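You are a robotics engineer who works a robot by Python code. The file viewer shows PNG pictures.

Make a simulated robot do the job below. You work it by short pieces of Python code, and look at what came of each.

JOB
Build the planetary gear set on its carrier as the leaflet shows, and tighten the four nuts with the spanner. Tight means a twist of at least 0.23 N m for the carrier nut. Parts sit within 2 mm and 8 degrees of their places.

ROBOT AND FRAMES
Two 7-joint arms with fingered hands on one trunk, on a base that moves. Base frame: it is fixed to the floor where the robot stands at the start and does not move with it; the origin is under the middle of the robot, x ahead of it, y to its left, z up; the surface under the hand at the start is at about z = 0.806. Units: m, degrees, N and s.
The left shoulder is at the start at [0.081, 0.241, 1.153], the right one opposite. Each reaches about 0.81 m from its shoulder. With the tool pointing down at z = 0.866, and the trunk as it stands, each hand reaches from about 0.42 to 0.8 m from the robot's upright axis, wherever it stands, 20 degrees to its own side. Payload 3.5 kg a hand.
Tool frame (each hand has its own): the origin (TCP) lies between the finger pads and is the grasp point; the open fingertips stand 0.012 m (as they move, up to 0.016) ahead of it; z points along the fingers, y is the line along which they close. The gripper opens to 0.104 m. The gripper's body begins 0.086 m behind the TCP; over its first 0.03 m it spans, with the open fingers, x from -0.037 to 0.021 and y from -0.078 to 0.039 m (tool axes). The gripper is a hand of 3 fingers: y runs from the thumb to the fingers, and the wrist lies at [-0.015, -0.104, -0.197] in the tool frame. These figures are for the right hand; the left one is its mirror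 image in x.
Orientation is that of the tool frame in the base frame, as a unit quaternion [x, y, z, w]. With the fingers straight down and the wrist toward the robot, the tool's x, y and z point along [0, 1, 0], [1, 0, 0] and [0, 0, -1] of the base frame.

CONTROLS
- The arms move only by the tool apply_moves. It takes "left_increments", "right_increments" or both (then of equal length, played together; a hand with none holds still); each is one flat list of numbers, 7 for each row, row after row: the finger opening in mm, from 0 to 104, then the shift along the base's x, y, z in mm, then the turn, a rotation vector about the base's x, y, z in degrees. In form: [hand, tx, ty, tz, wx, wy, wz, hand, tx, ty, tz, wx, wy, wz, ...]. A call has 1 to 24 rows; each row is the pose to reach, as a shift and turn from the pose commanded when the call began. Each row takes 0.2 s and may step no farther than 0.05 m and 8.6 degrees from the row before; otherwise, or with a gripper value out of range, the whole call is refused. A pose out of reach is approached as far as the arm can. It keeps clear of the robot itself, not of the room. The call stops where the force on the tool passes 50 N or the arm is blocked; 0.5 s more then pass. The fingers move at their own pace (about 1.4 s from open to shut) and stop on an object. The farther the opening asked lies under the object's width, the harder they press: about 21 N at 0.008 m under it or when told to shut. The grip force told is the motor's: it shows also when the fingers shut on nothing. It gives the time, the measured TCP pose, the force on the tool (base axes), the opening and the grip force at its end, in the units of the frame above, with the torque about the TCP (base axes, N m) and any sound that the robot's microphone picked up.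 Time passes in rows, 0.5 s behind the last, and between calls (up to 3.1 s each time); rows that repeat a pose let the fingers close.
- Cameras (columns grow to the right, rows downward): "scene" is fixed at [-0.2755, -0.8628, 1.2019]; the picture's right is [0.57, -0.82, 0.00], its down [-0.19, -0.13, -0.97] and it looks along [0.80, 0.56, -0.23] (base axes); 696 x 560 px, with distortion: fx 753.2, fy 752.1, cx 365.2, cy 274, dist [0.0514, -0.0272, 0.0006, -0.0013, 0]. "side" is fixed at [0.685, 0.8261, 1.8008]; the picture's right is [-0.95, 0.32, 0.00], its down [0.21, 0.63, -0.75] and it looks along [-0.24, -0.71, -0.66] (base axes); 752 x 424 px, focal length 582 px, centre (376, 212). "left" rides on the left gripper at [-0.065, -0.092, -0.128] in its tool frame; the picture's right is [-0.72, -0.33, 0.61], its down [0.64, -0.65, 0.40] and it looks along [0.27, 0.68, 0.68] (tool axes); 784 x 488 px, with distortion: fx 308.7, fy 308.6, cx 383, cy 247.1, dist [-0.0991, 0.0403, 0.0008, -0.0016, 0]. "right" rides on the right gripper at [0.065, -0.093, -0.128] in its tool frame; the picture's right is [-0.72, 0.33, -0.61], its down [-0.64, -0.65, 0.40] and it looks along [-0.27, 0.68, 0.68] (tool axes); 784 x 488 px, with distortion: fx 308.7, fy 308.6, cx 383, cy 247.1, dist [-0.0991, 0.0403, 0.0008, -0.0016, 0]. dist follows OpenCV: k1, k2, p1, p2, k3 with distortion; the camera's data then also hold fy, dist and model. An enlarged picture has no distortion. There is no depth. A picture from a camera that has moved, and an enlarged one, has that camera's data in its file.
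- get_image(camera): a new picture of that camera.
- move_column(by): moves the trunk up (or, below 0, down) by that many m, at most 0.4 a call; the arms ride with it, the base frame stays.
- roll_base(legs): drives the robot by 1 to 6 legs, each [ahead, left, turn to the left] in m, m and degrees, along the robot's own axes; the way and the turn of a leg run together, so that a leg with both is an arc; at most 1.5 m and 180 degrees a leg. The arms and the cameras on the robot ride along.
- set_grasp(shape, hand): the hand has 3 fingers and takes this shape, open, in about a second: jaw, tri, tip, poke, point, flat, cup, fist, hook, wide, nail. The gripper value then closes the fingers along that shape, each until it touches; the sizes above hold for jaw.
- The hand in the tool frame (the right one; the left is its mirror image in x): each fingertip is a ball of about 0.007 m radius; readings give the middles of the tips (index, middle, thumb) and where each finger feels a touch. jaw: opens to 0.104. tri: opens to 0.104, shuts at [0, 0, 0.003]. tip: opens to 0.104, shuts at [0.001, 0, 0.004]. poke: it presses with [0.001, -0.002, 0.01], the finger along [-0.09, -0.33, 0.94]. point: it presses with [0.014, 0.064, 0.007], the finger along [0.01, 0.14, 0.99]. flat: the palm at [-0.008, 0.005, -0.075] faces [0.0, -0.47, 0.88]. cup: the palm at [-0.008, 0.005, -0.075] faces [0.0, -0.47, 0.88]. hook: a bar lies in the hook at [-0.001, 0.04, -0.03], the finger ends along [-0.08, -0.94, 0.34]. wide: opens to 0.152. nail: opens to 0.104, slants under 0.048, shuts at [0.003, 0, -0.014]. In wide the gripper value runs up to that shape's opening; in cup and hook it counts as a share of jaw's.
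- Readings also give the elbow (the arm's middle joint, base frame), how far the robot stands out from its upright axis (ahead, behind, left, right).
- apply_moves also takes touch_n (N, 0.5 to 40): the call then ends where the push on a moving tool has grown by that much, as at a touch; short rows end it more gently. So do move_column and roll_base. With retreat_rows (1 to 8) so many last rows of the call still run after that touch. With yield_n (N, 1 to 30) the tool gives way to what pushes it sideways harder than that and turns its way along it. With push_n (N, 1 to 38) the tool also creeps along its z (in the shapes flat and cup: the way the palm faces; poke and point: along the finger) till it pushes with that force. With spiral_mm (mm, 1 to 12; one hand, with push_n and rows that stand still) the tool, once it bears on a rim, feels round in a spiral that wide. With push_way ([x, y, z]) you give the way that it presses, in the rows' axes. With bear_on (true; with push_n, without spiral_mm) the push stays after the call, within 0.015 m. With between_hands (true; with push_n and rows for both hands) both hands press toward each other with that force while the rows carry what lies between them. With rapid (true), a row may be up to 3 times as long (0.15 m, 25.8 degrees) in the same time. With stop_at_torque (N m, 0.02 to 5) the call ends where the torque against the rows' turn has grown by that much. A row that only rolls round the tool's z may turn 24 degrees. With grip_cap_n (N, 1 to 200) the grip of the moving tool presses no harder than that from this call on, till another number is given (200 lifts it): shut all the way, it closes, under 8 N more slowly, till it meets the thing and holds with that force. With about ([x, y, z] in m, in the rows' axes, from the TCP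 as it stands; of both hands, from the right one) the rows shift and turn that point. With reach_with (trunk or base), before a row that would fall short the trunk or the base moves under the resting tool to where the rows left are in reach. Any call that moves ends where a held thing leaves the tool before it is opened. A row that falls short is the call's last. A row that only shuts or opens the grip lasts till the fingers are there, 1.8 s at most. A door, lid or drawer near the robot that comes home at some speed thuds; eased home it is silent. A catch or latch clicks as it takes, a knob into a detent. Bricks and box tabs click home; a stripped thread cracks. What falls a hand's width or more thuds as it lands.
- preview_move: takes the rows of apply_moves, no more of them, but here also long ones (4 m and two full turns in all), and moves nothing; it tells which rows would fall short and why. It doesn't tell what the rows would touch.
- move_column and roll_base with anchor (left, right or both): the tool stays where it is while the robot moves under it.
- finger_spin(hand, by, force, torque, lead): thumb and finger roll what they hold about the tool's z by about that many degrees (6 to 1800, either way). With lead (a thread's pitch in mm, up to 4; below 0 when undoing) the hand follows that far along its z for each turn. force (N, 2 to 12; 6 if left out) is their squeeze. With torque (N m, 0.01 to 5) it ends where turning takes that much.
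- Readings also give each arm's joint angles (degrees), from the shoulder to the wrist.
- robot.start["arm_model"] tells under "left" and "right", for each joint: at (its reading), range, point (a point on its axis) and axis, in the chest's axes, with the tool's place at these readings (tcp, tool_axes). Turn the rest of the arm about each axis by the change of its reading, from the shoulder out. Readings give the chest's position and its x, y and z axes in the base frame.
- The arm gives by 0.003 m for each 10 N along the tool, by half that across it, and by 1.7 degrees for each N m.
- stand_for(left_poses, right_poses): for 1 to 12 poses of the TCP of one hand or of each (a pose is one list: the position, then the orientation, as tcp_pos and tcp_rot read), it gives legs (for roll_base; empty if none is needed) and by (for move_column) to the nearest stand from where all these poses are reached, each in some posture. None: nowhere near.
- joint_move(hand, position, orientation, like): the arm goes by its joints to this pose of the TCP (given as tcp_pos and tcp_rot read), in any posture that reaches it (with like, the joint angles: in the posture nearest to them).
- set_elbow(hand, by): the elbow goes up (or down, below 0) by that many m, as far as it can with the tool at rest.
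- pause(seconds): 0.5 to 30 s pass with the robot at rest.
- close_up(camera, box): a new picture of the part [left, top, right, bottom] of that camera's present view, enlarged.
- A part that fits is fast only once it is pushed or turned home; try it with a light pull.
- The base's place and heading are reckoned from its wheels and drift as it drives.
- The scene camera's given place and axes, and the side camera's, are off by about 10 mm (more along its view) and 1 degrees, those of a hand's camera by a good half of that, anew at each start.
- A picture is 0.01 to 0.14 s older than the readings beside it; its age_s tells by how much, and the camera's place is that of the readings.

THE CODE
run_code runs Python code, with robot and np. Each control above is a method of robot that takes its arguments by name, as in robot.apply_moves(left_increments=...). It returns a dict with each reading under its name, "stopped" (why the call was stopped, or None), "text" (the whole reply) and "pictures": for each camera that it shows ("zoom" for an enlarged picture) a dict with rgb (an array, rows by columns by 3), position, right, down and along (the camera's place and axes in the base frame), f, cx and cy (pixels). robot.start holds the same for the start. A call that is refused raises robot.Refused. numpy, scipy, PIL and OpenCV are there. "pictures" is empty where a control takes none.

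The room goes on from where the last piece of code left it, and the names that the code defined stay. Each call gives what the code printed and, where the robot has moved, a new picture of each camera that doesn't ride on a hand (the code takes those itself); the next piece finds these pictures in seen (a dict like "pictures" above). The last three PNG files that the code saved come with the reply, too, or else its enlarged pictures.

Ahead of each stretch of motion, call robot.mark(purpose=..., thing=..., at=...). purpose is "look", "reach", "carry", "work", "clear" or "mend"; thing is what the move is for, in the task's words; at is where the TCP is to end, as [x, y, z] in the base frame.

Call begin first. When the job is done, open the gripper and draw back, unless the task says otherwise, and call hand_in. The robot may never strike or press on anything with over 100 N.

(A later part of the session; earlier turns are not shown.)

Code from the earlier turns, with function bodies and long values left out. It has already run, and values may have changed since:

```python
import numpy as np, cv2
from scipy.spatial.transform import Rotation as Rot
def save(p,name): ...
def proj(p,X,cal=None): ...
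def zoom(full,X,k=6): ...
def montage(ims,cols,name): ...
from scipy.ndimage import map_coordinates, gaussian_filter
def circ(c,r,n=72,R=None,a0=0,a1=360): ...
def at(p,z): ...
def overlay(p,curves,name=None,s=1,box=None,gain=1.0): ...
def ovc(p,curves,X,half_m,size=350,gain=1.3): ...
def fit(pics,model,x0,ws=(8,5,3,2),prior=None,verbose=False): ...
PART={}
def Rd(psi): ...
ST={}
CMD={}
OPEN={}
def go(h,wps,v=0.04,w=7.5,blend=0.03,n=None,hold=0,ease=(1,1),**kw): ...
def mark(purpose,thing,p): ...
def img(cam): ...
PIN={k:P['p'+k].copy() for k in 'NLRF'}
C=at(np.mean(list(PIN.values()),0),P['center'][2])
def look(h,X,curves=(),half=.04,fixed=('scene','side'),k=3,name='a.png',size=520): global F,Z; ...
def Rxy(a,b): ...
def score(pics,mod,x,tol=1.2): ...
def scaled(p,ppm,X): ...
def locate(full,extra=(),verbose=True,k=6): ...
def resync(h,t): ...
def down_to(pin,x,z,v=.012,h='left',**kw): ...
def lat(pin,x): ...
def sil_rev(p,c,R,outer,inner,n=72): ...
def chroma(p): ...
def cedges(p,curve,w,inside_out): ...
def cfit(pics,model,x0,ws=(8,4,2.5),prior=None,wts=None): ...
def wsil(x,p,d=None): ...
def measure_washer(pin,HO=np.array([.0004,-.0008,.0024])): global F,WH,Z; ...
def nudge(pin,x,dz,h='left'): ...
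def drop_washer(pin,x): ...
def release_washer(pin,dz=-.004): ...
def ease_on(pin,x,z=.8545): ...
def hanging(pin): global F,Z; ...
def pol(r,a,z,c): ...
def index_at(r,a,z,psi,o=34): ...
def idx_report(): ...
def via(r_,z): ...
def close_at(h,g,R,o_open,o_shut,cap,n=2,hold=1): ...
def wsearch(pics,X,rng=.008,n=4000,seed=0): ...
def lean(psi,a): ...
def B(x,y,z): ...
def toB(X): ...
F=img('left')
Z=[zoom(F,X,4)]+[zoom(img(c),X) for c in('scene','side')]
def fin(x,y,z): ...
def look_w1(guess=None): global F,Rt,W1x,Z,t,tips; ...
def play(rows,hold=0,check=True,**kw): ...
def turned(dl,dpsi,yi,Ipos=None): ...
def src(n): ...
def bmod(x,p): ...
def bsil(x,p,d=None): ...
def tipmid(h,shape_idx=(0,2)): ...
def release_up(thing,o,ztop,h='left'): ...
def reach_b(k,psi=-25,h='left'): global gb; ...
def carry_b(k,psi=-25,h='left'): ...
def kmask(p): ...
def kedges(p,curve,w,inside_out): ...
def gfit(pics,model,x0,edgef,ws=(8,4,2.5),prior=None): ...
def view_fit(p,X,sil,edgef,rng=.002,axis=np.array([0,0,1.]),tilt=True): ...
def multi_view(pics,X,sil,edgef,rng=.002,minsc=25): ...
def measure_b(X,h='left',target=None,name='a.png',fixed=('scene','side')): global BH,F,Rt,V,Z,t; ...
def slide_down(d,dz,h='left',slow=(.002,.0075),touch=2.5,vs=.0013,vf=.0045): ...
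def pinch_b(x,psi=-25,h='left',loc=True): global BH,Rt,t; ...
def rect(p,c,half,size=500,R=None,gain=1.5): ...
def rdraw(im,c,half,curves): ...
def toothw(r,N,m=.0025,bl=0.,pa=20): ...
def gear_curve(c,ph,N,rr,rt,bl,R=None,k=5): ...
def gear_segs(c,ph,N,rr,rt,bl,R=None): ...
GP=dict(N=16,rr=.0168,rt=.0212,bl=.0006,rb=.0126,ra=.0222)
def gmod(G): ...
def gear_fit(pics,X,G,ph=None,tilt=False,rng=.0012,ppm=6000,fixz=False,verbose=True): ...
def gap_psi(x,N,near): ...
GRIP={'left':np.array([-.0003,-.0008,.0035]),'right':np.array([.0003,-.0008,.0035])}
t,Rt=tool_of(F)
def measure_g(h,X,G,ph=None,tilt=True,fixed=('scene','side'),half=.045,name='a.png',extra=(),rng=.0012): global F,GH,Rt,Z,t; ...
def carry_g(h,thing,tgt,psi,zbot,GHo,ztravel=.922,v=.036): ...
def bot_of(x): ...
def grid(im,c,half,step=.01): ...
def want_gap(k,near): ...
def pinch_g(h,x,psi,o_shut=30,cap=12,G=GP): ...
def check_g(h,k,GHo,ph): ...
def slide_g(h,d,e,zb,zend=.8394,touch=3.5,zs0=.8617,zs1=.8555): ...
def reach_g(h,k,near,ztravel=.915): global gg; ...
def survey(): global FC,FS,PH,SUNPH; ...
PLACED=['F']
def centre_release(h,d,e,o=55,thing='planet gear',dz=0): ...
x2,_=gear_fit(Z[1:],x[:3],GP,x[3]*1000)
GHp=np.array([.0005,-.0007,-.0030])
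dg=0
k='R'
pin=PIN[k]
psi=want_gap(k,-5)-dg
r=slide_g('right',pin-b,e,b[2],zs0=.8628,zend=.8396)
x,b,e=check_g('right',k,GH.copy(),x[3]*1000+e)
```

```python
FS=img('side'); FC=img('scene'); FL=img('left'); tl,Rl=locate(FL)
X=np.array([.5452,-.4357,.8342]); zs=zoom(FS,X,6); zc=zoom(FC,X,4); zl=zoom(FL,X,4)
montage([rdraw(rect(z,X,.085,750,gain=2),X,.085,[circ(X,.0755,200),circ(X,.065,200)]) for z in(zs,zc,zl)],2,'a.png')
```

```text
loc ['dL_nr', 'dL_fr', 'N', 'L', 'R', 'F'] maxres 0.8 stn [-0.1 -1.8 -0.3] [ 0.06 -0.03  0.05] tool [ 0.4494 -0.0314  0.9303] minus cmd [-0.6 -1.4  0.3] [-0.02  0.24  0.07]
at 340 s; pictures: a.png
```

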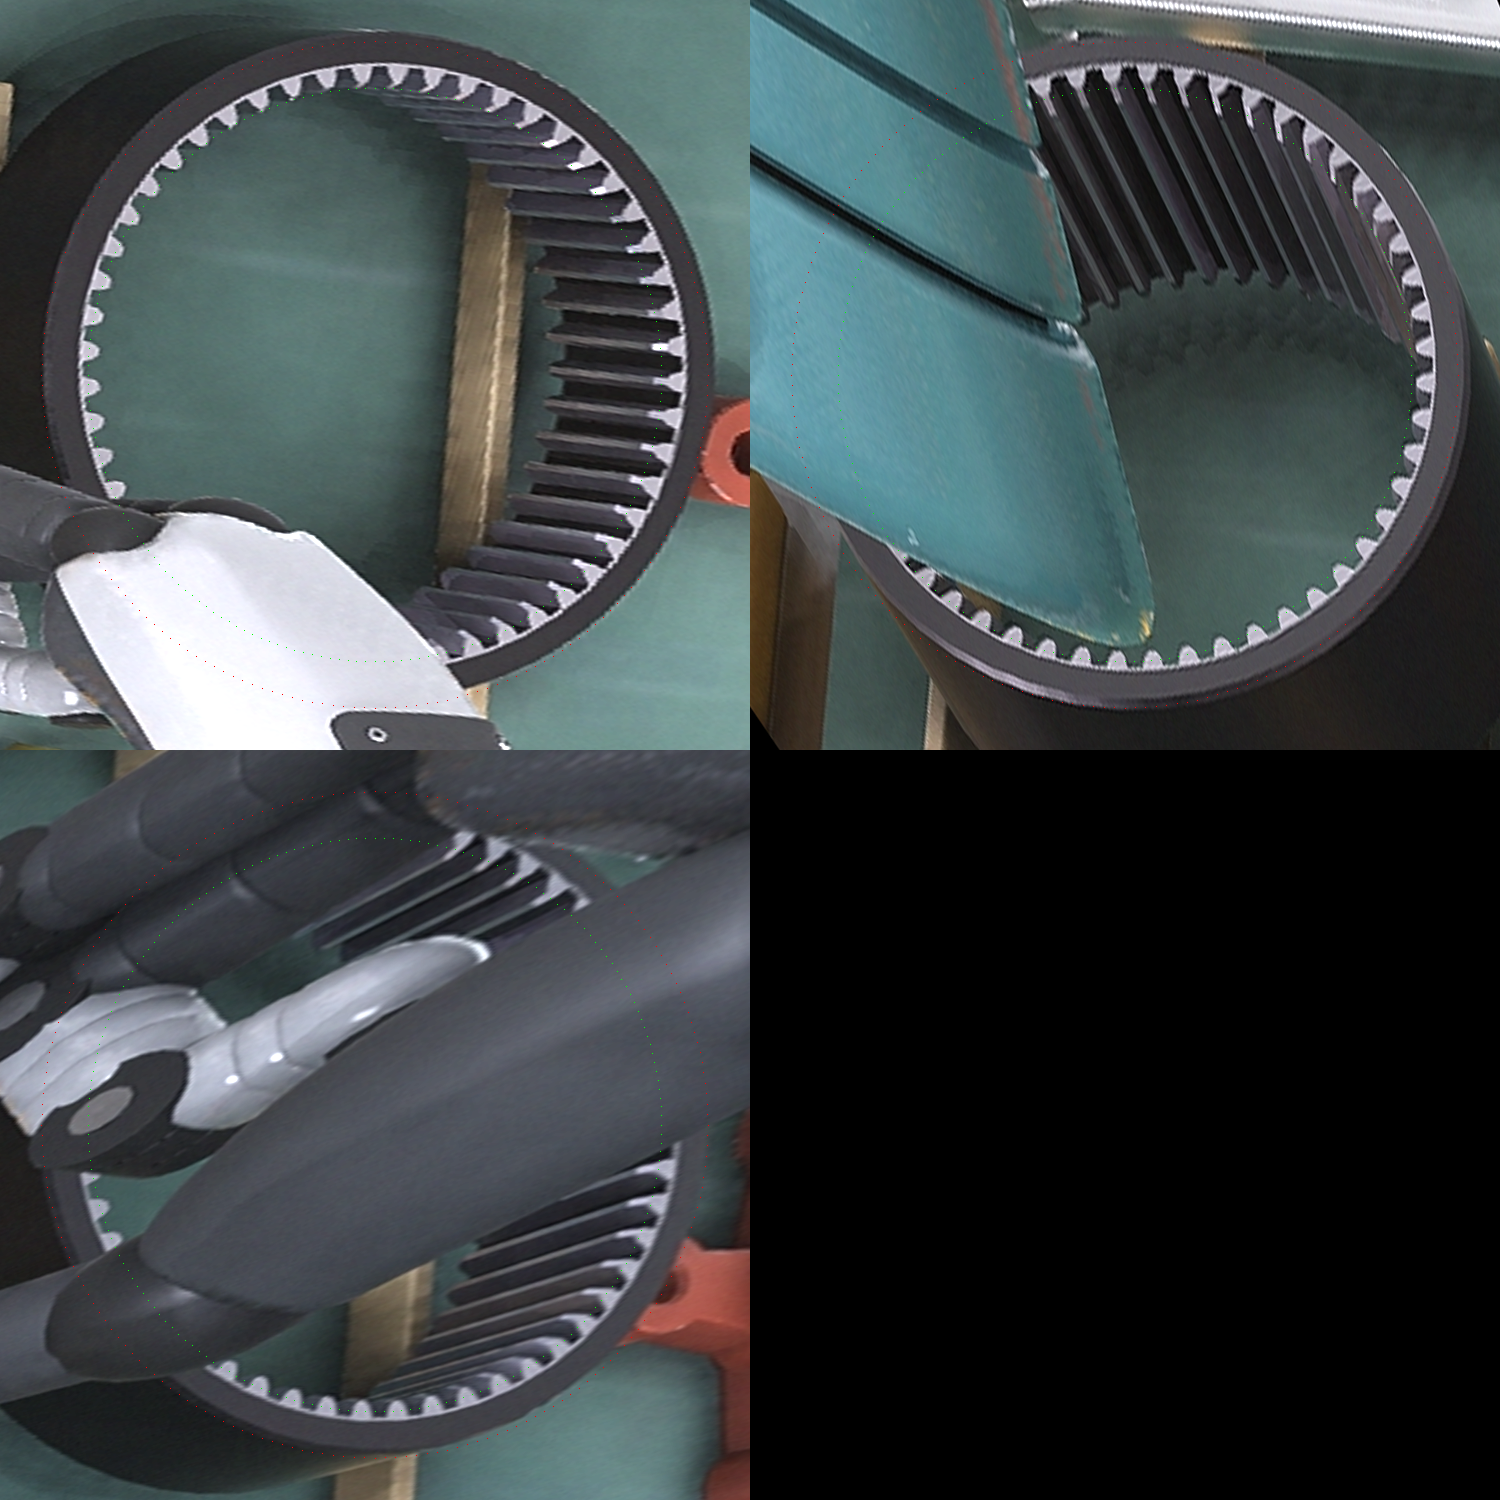

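```python
GR=dict(N=52,r0=.0688,r1=.0680,rt=.0643,w0=.0023,w1=.0014,ro=.0748)
def ring_curves(x,G=GR,R=None):
    N=G['N']; pts=[]; rs=np.linspace(G['r1']-.0005,G['rt']+.0005,3); ws=np.interp(rs,[G['rt'],G['r1']],[G['w1'],G['w0']])/rs
    for i in range(N):
        a=np.radians(x[3]*1000)+2*np.pi*i/N
        pts+=[(r,a-w) for r,w in zip(rs,ws)]+[(G['rt'],a)]+[(r,a+w) for r,w in zip(rs[::-1],ws[::-1])]+[(G['r1'],a+np.pi/N)]
    pts=np.array(pts); q=np.c_[pts[:,0]*np.cos(pts[:,1]),pts[:,0]*np.sin(pts[:,1]),0*pts[:,0]]
    R=np.eye(3) if R is None else R; c=np.array(x[:3])
    return [c+q@R.T,circ(c,G['r0'],156,R)]
def rmod(x,p): return ring_curves(x,GR,Rxy(x[4]*10,x[5]*10) if len(x)>4 else None)
def ring_fit(pics,X,ph=None,tilt=False,rng=.0012,ppm=5000,verbose=True,trng=.01):
    pics=[scaled(q,ppm,X) for q in pics]; pitch=360/52
    LS=[gaussian_filter(p['rgb'].astype(float).min(2),1.0) for p in pics]
    ang=2*np.pi*np.arange(52)/52
    def sc(x):
        R=Rxy(x[4]*10,x[5]*10); a=ang+np.radians(x[3]*1000); pt=lambda r,a:x[:3]+np.c_[r*np.cos(a),r*np.sin(a),0*a]@R.T
        s=0
        for p,L in zip(pics,LS):
            S=lambda Q:map_coordinates(L,proj(p,Q)[:,::-1].T,order=1,mode='constant')
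            a1=S(pt(.0668,a)); d=np.minimum(a1-S(pt(.0668,a+np.pi/52)),a1-S(pt(.0703,a))); d2=S(pt(.0683,a))-S(pt(.0698,a))
            s+=np.clip(d,-10,30).mean()+.7*np.clip(d2,-10,30).mean()
        return s
    rs=np.random.RandomState(1); mu=np.r_[X,(pitch/2 if ph is None else ph)/1000,0,0]; tt=trng/10 if tilt else 1e-7
    sd=np.array([rng,rng,rng*.7,(pitch/3 if ph is None else .8)/1000,tt,tt])
    for it in range(8):
        S=mu+sd*rs.randn(200,6); v=np.array([sc(s) for s in S]); b=S[np.argsort(-v)[:14]]; mu=b.mean(0); sd=b.std(0)*1.1+np.array([3e-5]*4+[tt/30]*2)
    x=fit(pics,rmod,mu if tilt else mu[:4],ws=(3,2,2)); ss=[round(float(score([p],rmod,x)),2) for p in pics]
    if verbose: print(' ring',x[:3].round(4),'phase %.2f'%(x[3]*1000%pitch),('tilt',np.degrees(x[4:]*10).round(2)) if tilt else '',ss)
    return x,ss
x,ss=ring_fit([zs,zc,zl],X)
pics=[scaled(q,6000,X) for q in(zs,zc,zl)]
m2=lambda x,p:ring_curves(x,dict(GR,r0=x[4],r1=x[5],rt=x[6],w0=x[7],w1=x[8]))
x2=fit(pics,m2,[*x,GR['r0'],GR['r1'],GR['rt'],GR['w0'],GR['w1']],ws=(3,2,2)); print((x2*1000).round(2))
GR.update(r0=x2[4],r1=x2[5],rt=x2[6],w0=x2[7],w1=x2[8]); PART['ring']=x2[:4].copy()
Xq=x2[:3]+[.03,-.03,0]
montage([rdraw(rect(z,Xq,.05,750,gain=2),Xq,.05,m2(x2,z)+[circ(x2[:3],.0755,300)]) for z in(zs,zc)],2,'a.png')
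```

```text
ring [ 0.5471 -0.4373  0.834 ] phase 3.91  [0.73, 0.68, 0.44]
[ 547.1  -437.29  834.07    3.9    68.84   67.96   64.39    2.8     0.91]
at 340 s; pictures: a.png
```

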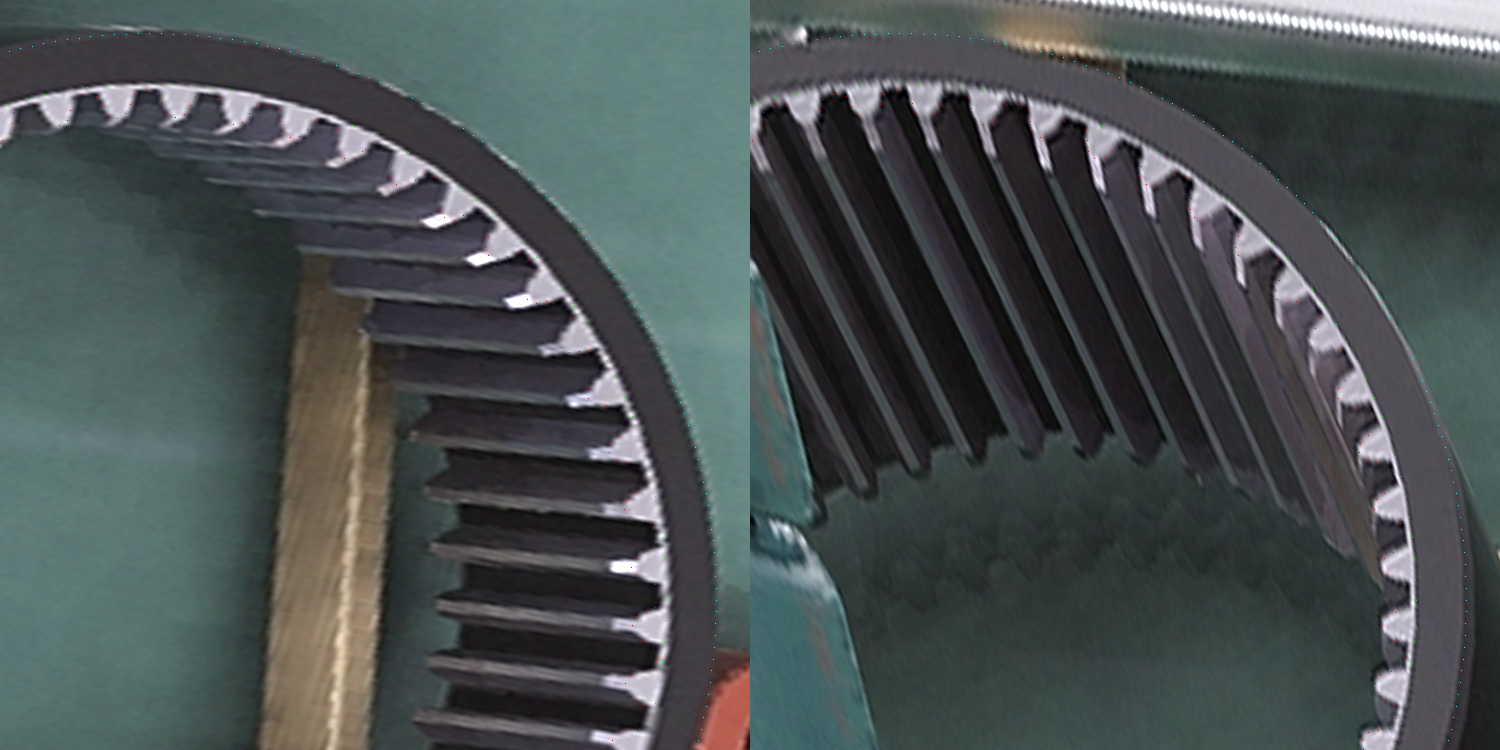

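```python
resync('left',tl)
def ring_pose(c,az,ztop,r=.0687,dz=-.0025):
    out={}
    for h,a in(('left',az),('right',az-180)):
        u=np.array([np.cos(np.radians(a)),np.sin(np.radians(a)),0]); psi=a-180 if h=='left' else a+180
        out[h]=(at(c,ztop+dz)+u*r-Rd(psi)@np.array([GRIP[h][0],0,0]),psi)
    return out
def prev2(wps):
    inc={}
    for h in('left','right'):
        p0,Rs=CMD[h]; rows=[]
        for w in wps:
            p,R=w[h]; R=Rd(R) if np.isscalar(R) else R
            rows+=[26,*((np.array(p)-p0)*1000),*Rot.from_matrix(R@Rs.T).as_rotvec(degrees=True)]
        inc[h+'_increments']=[float(v) for v in rows]
    return robot.preview_move(**inc)['text']
for az in(125.05,111.2,97.4):
    c=PART['ring']; w0={'left':(CMD['left'][0],CMD['left'][1]),'right':(at(CMD['right'][0],.92),CMD['right'][1])}
    w1={'left':(CMD['left'][0],CMD['left'][1]),'right':(np.array([.56,-.45,.92]),70)}
    print(az,prev2([w0,w1,ring_pose(c,az,.92),ring_pose(c,az,.8341),ring_pose(c,az,.92),ring_pose((c[:3]+C)/2,(az+130)/2,.92),ring_pose(C,130,.92),ring_pose(C,130,.8592)])[:1200]); print()
print(robot.start['arm_model']['right'])
```

```text
125.05 right hand would fall short: row 3, 4, 5 (row 3: the arm is stretched; short by 0.007 m and 6.0 degrees; another posture of the arm reaches the last pose; with reach_with the robot looks for a place from which the rows are in reach)
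left fingertips at the last pose, as now bent (base frame): [[0.468, -0.174, 0.853], [0.461, -0.149, 0.904], [0.442, -0.141, 0.854]]
right fingertips at the last pose, as now bent (base frame): [[0.528, -0.245, 0.853], [0.553, -0.26, 0.916], [0.56, -0.283, 0.854]]

111.2 every row is in reach
left fingertips at the last pose, as now bent (base frame): [[0.468, -0.174, 0.853], [0.461, -0.149, 0.904], [0.442, -0.141, 0.854]]
right fingertips at the last pose, as now bent (base frame): [[0.528, -0.245, 0.853], [0.553, -0.26, 0.916], [0.56, -0.283, 0.854]]

97.4 every row is in reach
left fingertips at the last pose, as now bent (base frame): [[0.468, -0.174, 0.853], [0.461, -0.149, 0.904], [0.442, -0.141, 0.854]]
right fingertips at the last pose, as now bent (base frame): [[0.528, -0.245, 0.853], [0.553, -0.26, 0.916], [0.56, -0.283, 0.854]]

{'at': [45.03, 125.43, -21.79, 125.59, 110.49, -52.62, 22.08], 'range': [[-66.0, 170.0], [-23.0, 147.0], [-147.0, 147.0], [2.0, 144.0], [-164.0, 164.0], [-115.0, 115.0], [-172.0, 172.0]], 'point': [[0.02, -0.1735, 0.0], [0.02, -0.2405, 0.0], [-0.0171, -0.3142, 0.0371], [-0.0787, -0.4924, 0.1363], [0.0106, -0.4884, 0.1641], [0.1898, -0.4318, 0.1872], [0.2299, -0.4318, 0.1496]], 'axis': [[0.0, -1.0, 0.0], [-0.7068, 0.0, -0.7075], [-0.4101, -0.8148, 0.4097], [-0.2728, 0.5383, 0.7974], [0.9464, 0.2991, 0.1219], [0.2575, -0.9265, 0.2745], [0.7295, 0.0001, -0.684]], 'slides': [False, False, False, False, False, False, False], 'tcp': [0.3264, -0.4167, 0.0107], 'tool_axes': [[-0.0004, 1.0, -0.0003], [0.9853, 0.0004, 0.171], [0.171, -0.0002, -0.9853]]}
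at 340 s; pictures: scene, side
```

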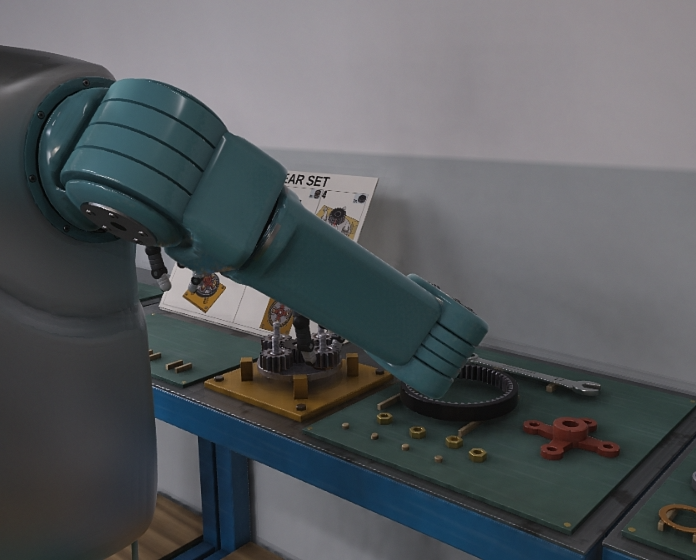

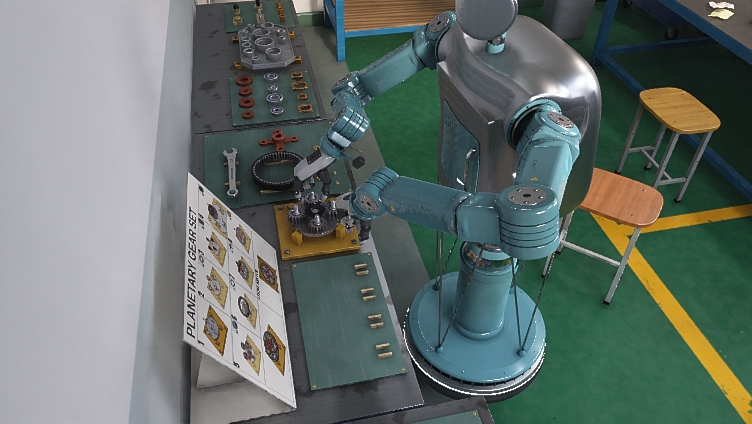

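```python
centre_release('right',[0,.0002],-.4,dz=-.0012); PLACED.append('R')
AZP=PART['ring'][3]*1000+180/52+14*360/52; print(AZP)
RP=ring_pose(PART['ring'],AZP,.8341); gR,psiR=RP['right']; p0=CMD['right'][0]
mark('reach','ring gear',gR)
r=go('right',[(at(p0,.915),None,None),(at(p0,.915)*.45+at(gR,.915)*.55,55,36),(at(gR,.875),psiR,28),(gR,psiR,28)],v=.042,w=8,blend=.025,grip_cap_n=200)
print(ST['right_elbow'],ST['right_joint angles'])
survey()
t,Rt,tips=look('right',gR,rmod(PART['ring'],None),half=.04,size=500)
```

```text
t=341.6 right tcp [ 0.4959 -0.2579  0.8563] psi -4.8 err [-0.1 -0.8  1.3] [-0.3 -0.2  0.2] F [-0.1, 0.3, 0.2] T [0.01, -0.01, -0.02] open 0.0551 grip 0.1 | stopped: None
104.28660139905311
t=346.0 right tcp [ 0.5645 -0.5049  0.833 ] psi 104.0 err [ 0.2 -1.1  1.4] [ 0.2  0.1 -0.3] F [-0.5, -0.3, 0.3] T [0.03, 0.02, -0.01] open 0.03 grip 0.1 | stopped: None
[0.3266, -0.5825, 1.054] [73.8, 34.1, -51.3, 41.1, 95.0, -97.0, -102.1]
 gear [ 0.4987 -0.2116  0.8593] phase 12.71  [0.91, 0.64]
sun off [-0.14 -0.04  0.1 ]
 gear [ 0.5439 -0.2161  0.8592] phase 6.98  [0.89, 0.92]
F off [ 0.28 -0.63 -0.04] gap minus ideal 0.36
 gear [ 0.4536 -0.2082  0.8591] phase 6.28  [0.95, 0.67]
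N off [-0.4  -0.66 -0.06] gap minus ideal -0.14
 gear [ 0.5026 -0.1663  0.8592] phase 6.90  [0.88, 0.94]
L off [-0.29  0.51 -0.05] gap minus ideal 0.54
 gear [ 0.4952 -0.257   0.8591] phase 6.96  [0.93, 0.92]
R off [ 0.31 -0.63 -0.08] gap minus ideal 0.45
loc ['dR_fl', 'N', 'L', 'R', 'F'] maxres 0.8 stn [-1.5 -0.4 -1.3] [0.04 0.07 0.04] tool [ 0.5643 -0.5037  0.8316] minus cmd [-0.1  0.1 -0. ] [ 0.18  0.21 -0.06]
at 346 s; pictures: scene, side, b.png, a.png
```

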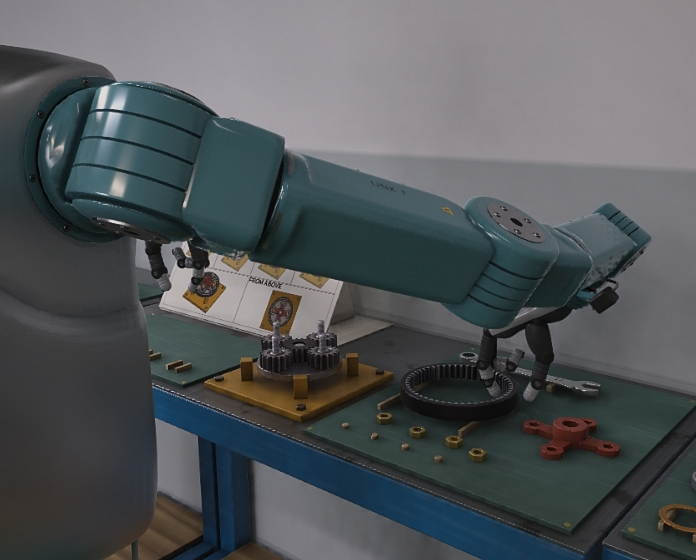

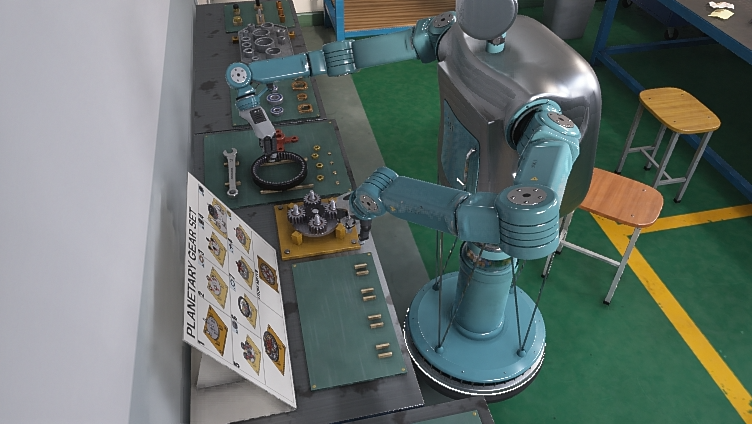

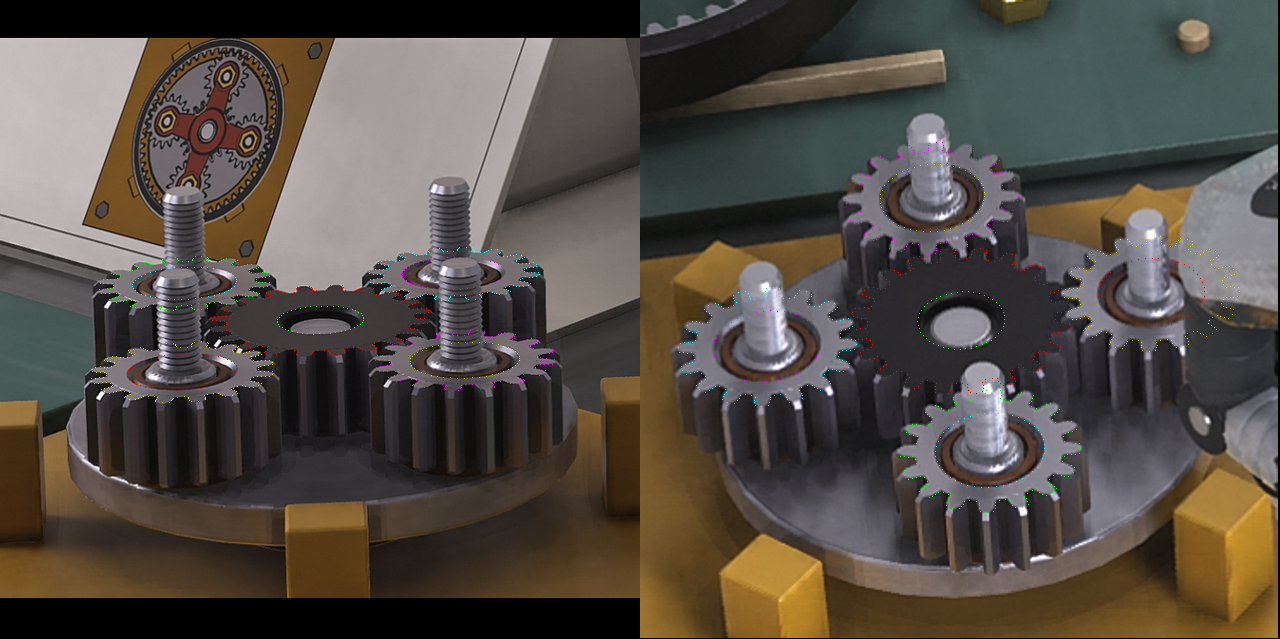

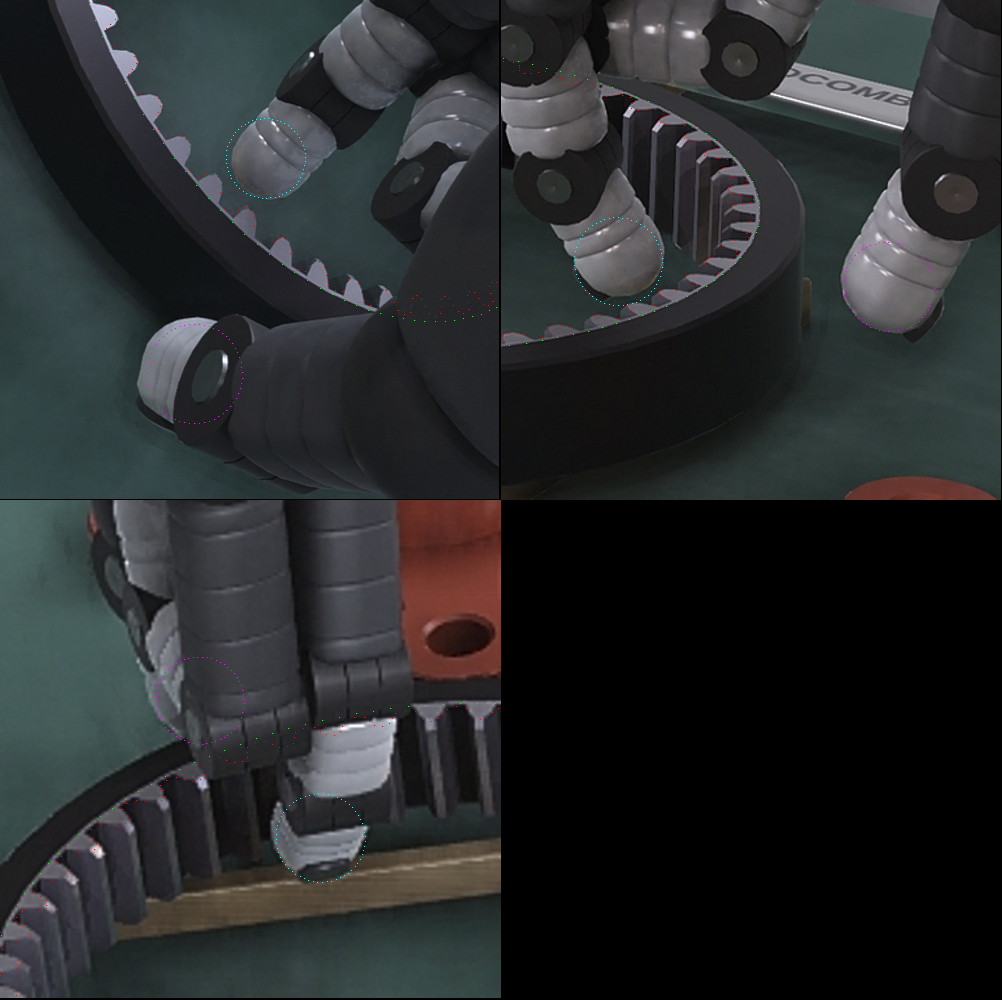

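```python
resync('right',t); tRr=t.copy()
gL,psiL=RP['left']; p0=CMD['left'][0]
mark('reach','ring gear',gL)
r=go('left',[(at(p0,.925)*.3+at(gL,.925)*.7,None,None),(at(gL,.89),psiL,28),(gL,psiL,28)],v=.04,blend=.025,grip_cap_n=200)
print(ST['left_elbow'],ST['left_joint angles'])
t,Rt,tips=look('left',gL,rmod(PART['ring'],None),half=.04,size=500); resync('left',t); save(F,'b.png')
FR=img('right'); tr,Rr=locate(FR); print('to go',((gL-t)*1000).round(1),((gR-tr)*1000).round(1))
```

```text
t=349.1 left tcp [ 0.5319 -0.3715  0.8311] psi -75.7 err [ 1.5 -0.9 -0.5] [-0.2  0.1 -0. ] F [-0.4, -0.2, -0.5] T [0.0, 0.02, 0.04] open 0.0293 grip 0.0 | stopped: None
[0.3652, -0.0431, 1.0846] [86.8, -12.8, -95.6, 46.5, 95.8, -43.9, -21.9]
loc ['dR_fl'] maxres 0.1 stn [-0.5 -1.1 -0.6] [-0.02  0.04 -0.05] tool [ 0.531  -0.3713  0.8313] minus cmd [ 0.6 -0.7 -0.3] [-0.27  0.15 -0.1 ]
loc ['dR_fl', 'N', 'R'] maxres 0.6 stn [-1.  -0.3 -1.2] [0.01 0.1  0.08] tool [ 0.5647 -0.5037  0.832 ] minus cmd [ 0.4 -0.1  0.4] [ 0.12  0.21 -0.06]
to go [-0.6  0.7  0.3] [-0.4 -0.1 -0.4]
at 349 s; pictures: scene, side, a.png, b.png
```

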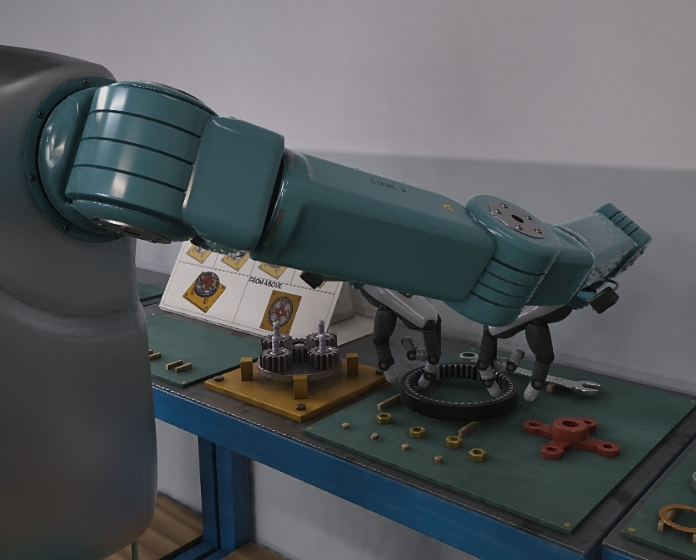

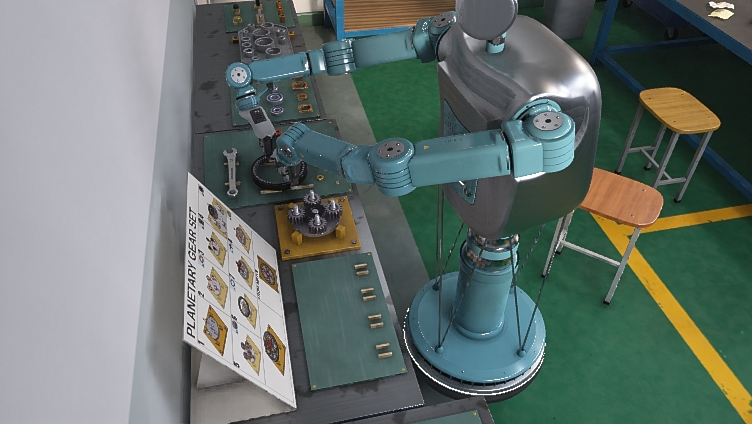

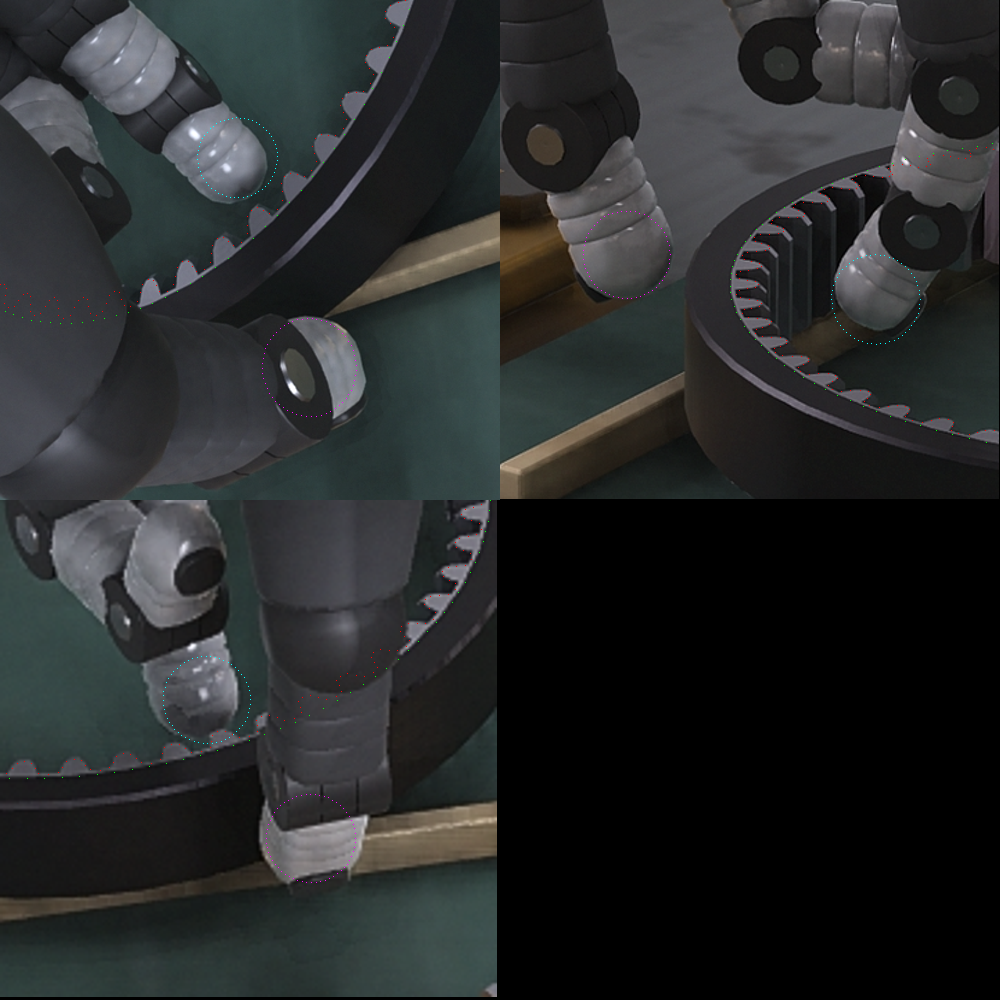

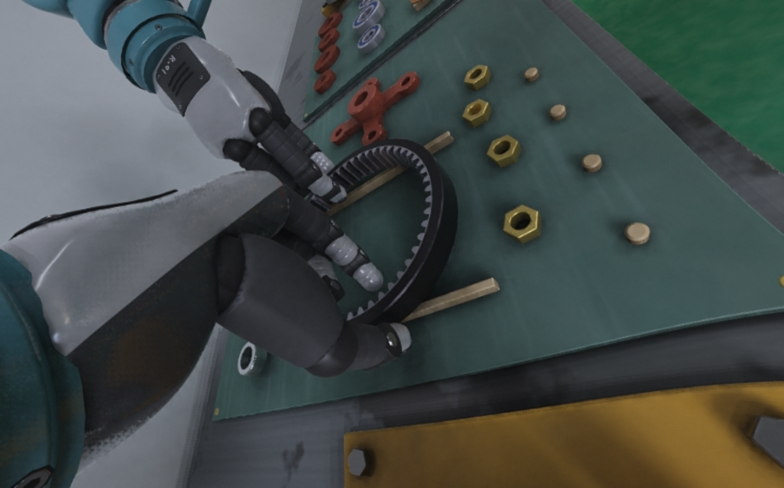

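```python
resync('right',tr)
rows={}
for h,g in(('left',gL+[-.0003,0,0]),('right',gR)):
    d=(g-CMD[h][0])*1000; rows[h]=np.array([[28,*d,0,0,0],[0,*d,0,0,0]])
r=play(rows,hold=3,grip_cap_n=15)
for h in('left','right'): print(h,ST[h+'_fingertips'],r.get(h+'_touch'))
def measure_ring(X,ph,name='a.png',tilt=True,rng=.0012,hands=('left','right')):
    global Z,TL,TRr,FH
    FH={}; Z=[]; T={}
    for c,k in(('scene',4),('side',6)): Z.append(zoom(img(c),X,k))
    for h in hands:
        f=img(h); FH[h]=f; T[h]=locate(f); Z.append(zoom(f,X*.4+T[h][0]*.6,1.8))
    x,ss=ring_fit(Z,X,ph,tilt=tilt,rng=rng)
    montage([ovc(q,rmod(x,q),X,.09,size=700,gain=1.6) if i<2 else overlay(q,rmod(x,q),s=700/q['rgb'].shape[1],gain=1.6) for i,q in enumerate(Z)],2,name)
    return x,T
x,T=measure_ring(PART['ring'][:3],PART['ring'][3]*1000)
```

```text
t=351.8 left tcp [ 0.532  -0.3706  0.8329] psi -75.5 err [1.9 0.  1.3] [-0.1 -0.   0.2] F [-0.8, 2.4, 0.1] T [0.04, -0.02, 0.05] open 0.0085 grip 15.1 | stopped: None
t=351.8 right tcp [ 0.5647 -0.5046  0.8309] psi 103.9 err [ 0.4 -0.8 -0.7] [ 0.2  0.1 -0.4] F [1.5, -2.7, 0.3] T [0.0, -0.01, 0.0] open 0.0074 grip 14.7 | stopped: None
left [[-0.0029, 0.0097, 0.0041], [0.0089, -0.0042, -0.0584], [-0.0012, -0.0117, 0.0038]] [[-0.0021, 0.0065, 0.004], None, [0.0, -0.0068, 0.0028]]
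right [[0.0012, 0.0096, 0.0038], [-0.0078, -0.003, -0.0568], [0.0016, -0.011, 0.003]] [[0.001, 0.0063, 0.0041], None, [0.0008, -0.0061, 0.003]]
loc ['dR_fl'] maxres 0.1 stn [-0.4  0.2 -0.9] [0.01 0.05 0.01] tool [ 0.5301 -0.3699  0.8318] minus cmd [-0.1  0.8  0.2] [-0.24  0.16  0.09]
loc ['dR_fl', 'N', 'R'] maxres 0.8 stn [-1.5 -0.4 -1.1] [-0.    0.07  0.03] tool [ 0.5647 -0.5037  0.8311] minus cmd [ 0.4  0.1 -0.5] [ 0.11  0.2  -0.16]
 ring [ 0.5464 -0.4372  0.8341] phase 3.63 ('tilt', array([-0.05, -0.04])) [0.82, 0.69, 0.34, 0.5]
at 352 s; pictures: scene, side, a.png
```

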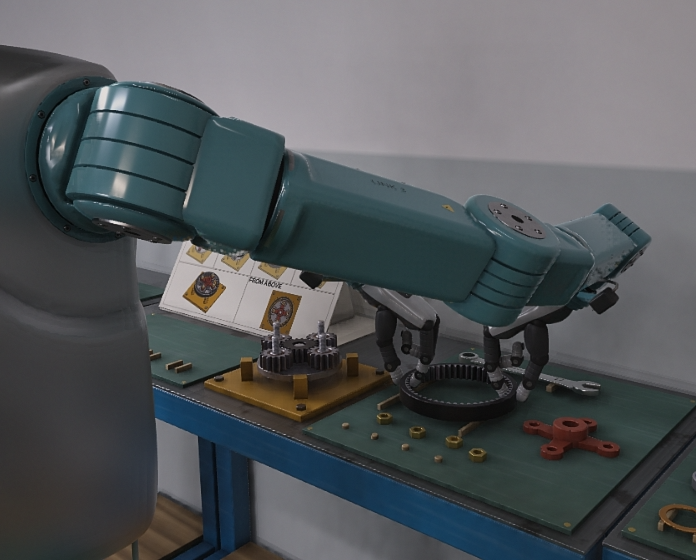

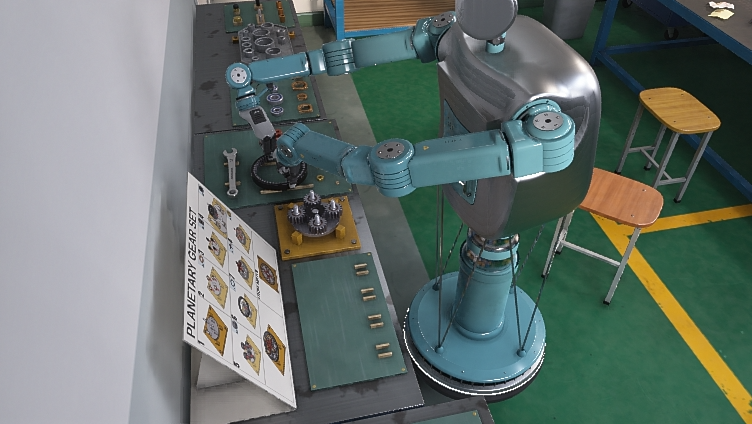

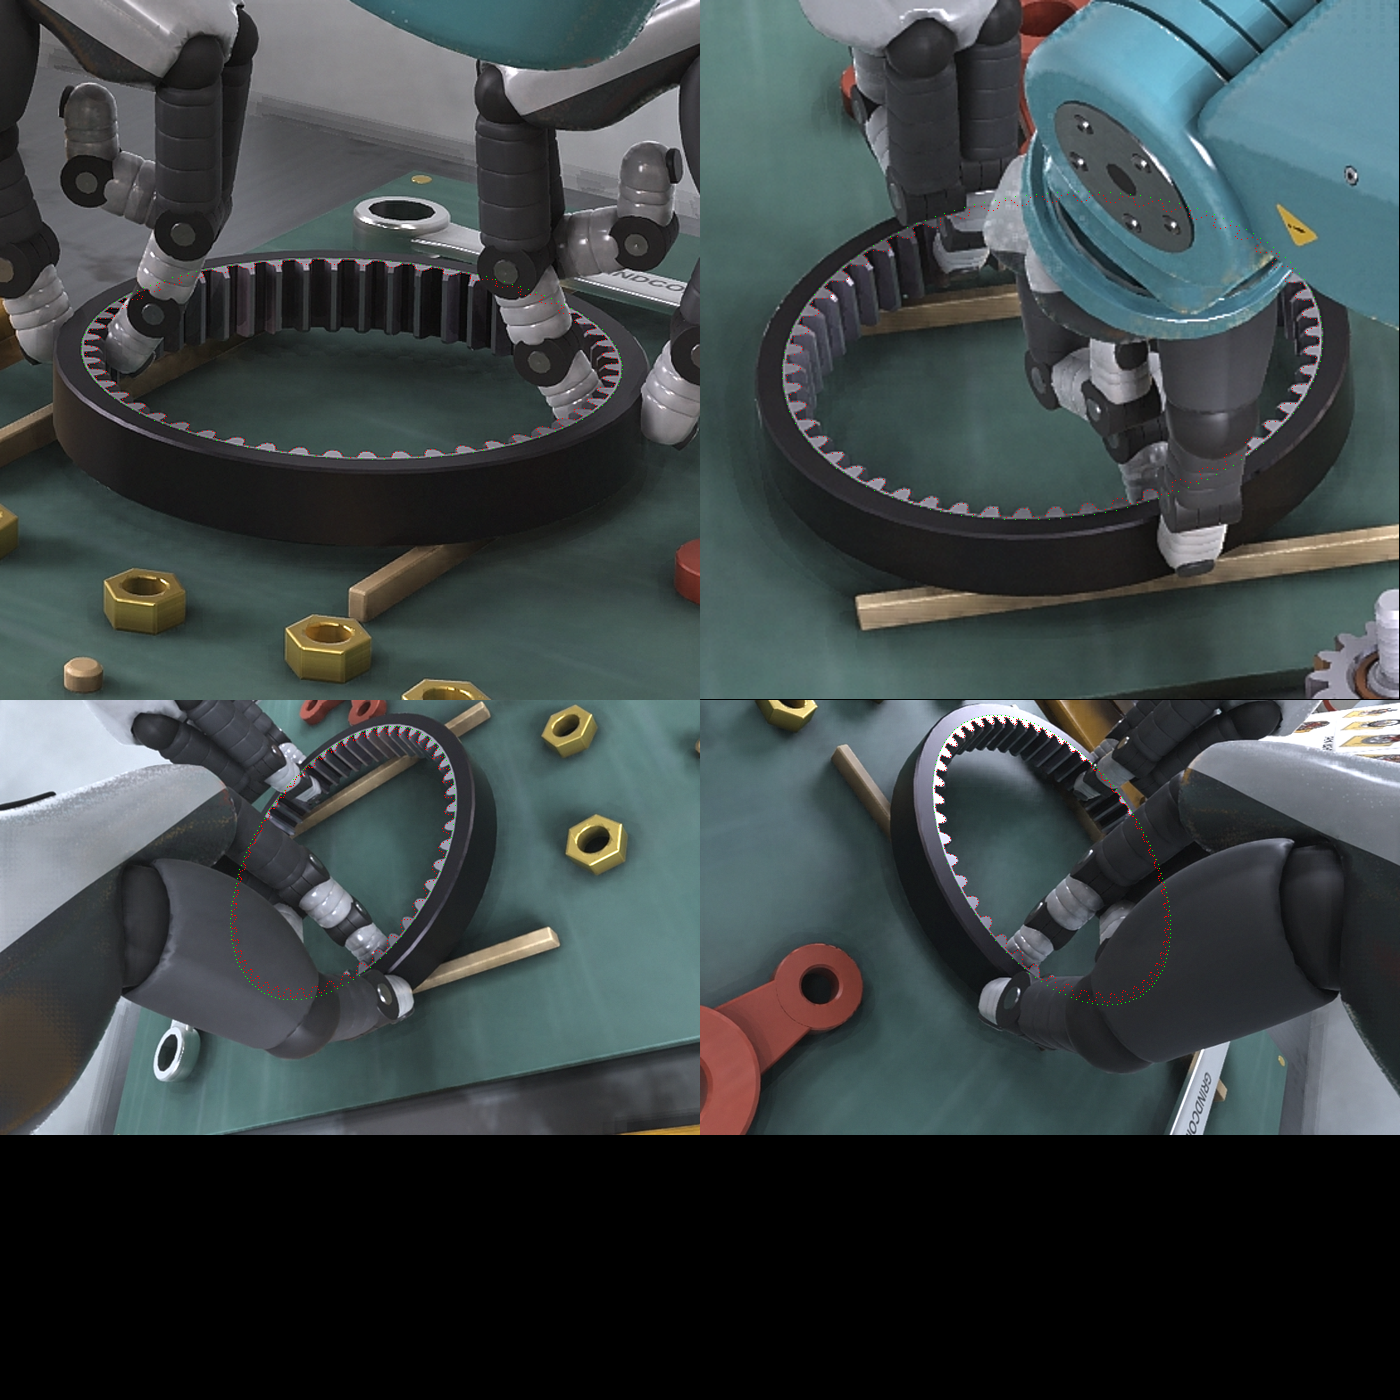

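```python
def both_rows(c,vrows,extra=None):
    out={}
    for h in('left','right'):
        a=vrows.copy(); a[:,0]=OPEN[h]; d=CMD[h][0]-c
        a[:,1:4]+=(Rot.from_rotvec(vrows[:,4:],degrees=True).apply(d)-d)*1000
        if extra is not None: a[:,1:4]+=np.minimum(1,(np.arange(len(a))+1)/2)[:,None]*np.array(extra[h])*1000
        out[h]=a
    return out
RC=x[:3].copy(); RPH=x[3]*1000
mark('carry','ring gear',ring_pose(C,130.3,.8592)['right'][0])
u=(CMD['left'][0]-CMD['right'][0]); u/=np.linalg.norm(u)
vr=np.zeros((4,7)); vr[:,3]=[1.5,4,7.5,11]
r=play(both_rows(RC,vr,{'left':u*.0005,'right':-u*.0005}))
for h in('left','right'): print(h,ST[h+'_fingertips'],r.get(h+'_touch'))
x,T=measure_ring(RC+[0,0,.0095],RPH)
```

```text
t=353.0 left tcp [ 0.5325 -0.3696  0.8434] psi -75.5 err [2.5 0.6 0.8] [-0.1 -0.   0.2] F [0.0, 3.1, -3.7] T [-0.01, -0.02, 0.01] open 0.0085 grip 14.8 | stopped: None
t=353.0 right tcp [ 0.564  -0.5051  0.8436] psi 103.9 err [-0.5 -0.8  1. ] [ 0.2  0.1 -0.4] F [0.3, -2.3, -3.3] T [0.04, 0.03, 0.01] open 0.0074 grip 14.8 | stopped: None
left [[-0.0029, 0.0097, 0.0041], [0.0084, -0.003, -0.0592], [-0.0012, -0.0112, 0.0028]] [[-0.0018, 0.0068, 0.0038], None, [-0.0011, -0.0067, 0.0025]]
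right [[0.0012, 0.0096, 0.0038], [-0.0083, -0.0024, -0.0582], [0.0016, -0.011, 0.003]] [[0.0014, 0.0057, 0.0042], None, [0.0015, -0.0055, 0.0024]]
loc ['dR_fl'] maxres 0.0 stn [-0.2 -0.2 -0.3] [-0.    0.02 -0.01] tool [ 0.5307 -0.3695  0.8431] minus cmd [0.7 0.7 0.5] [-0.1   0.02 -0.08]
loc ['dR_fl', 'N', 'R'] maxres 0.6 stn [-1.3  0.3 -0.7] [0.02 0.06 0.05] tool [ 0.5647 -0.504   0.8418] minus cmd [ 0.3  0.3 -0.8] [ 0.13  0.23 -0.12]
 ring [ 0.5463 -0.4374  0.8444] phase 3.43 ('tilt', array([0.2 , 0.44])) [0.8, 0.73, 0.43, 0.42]
at 353 s; pictures: scene, side, a.png
```

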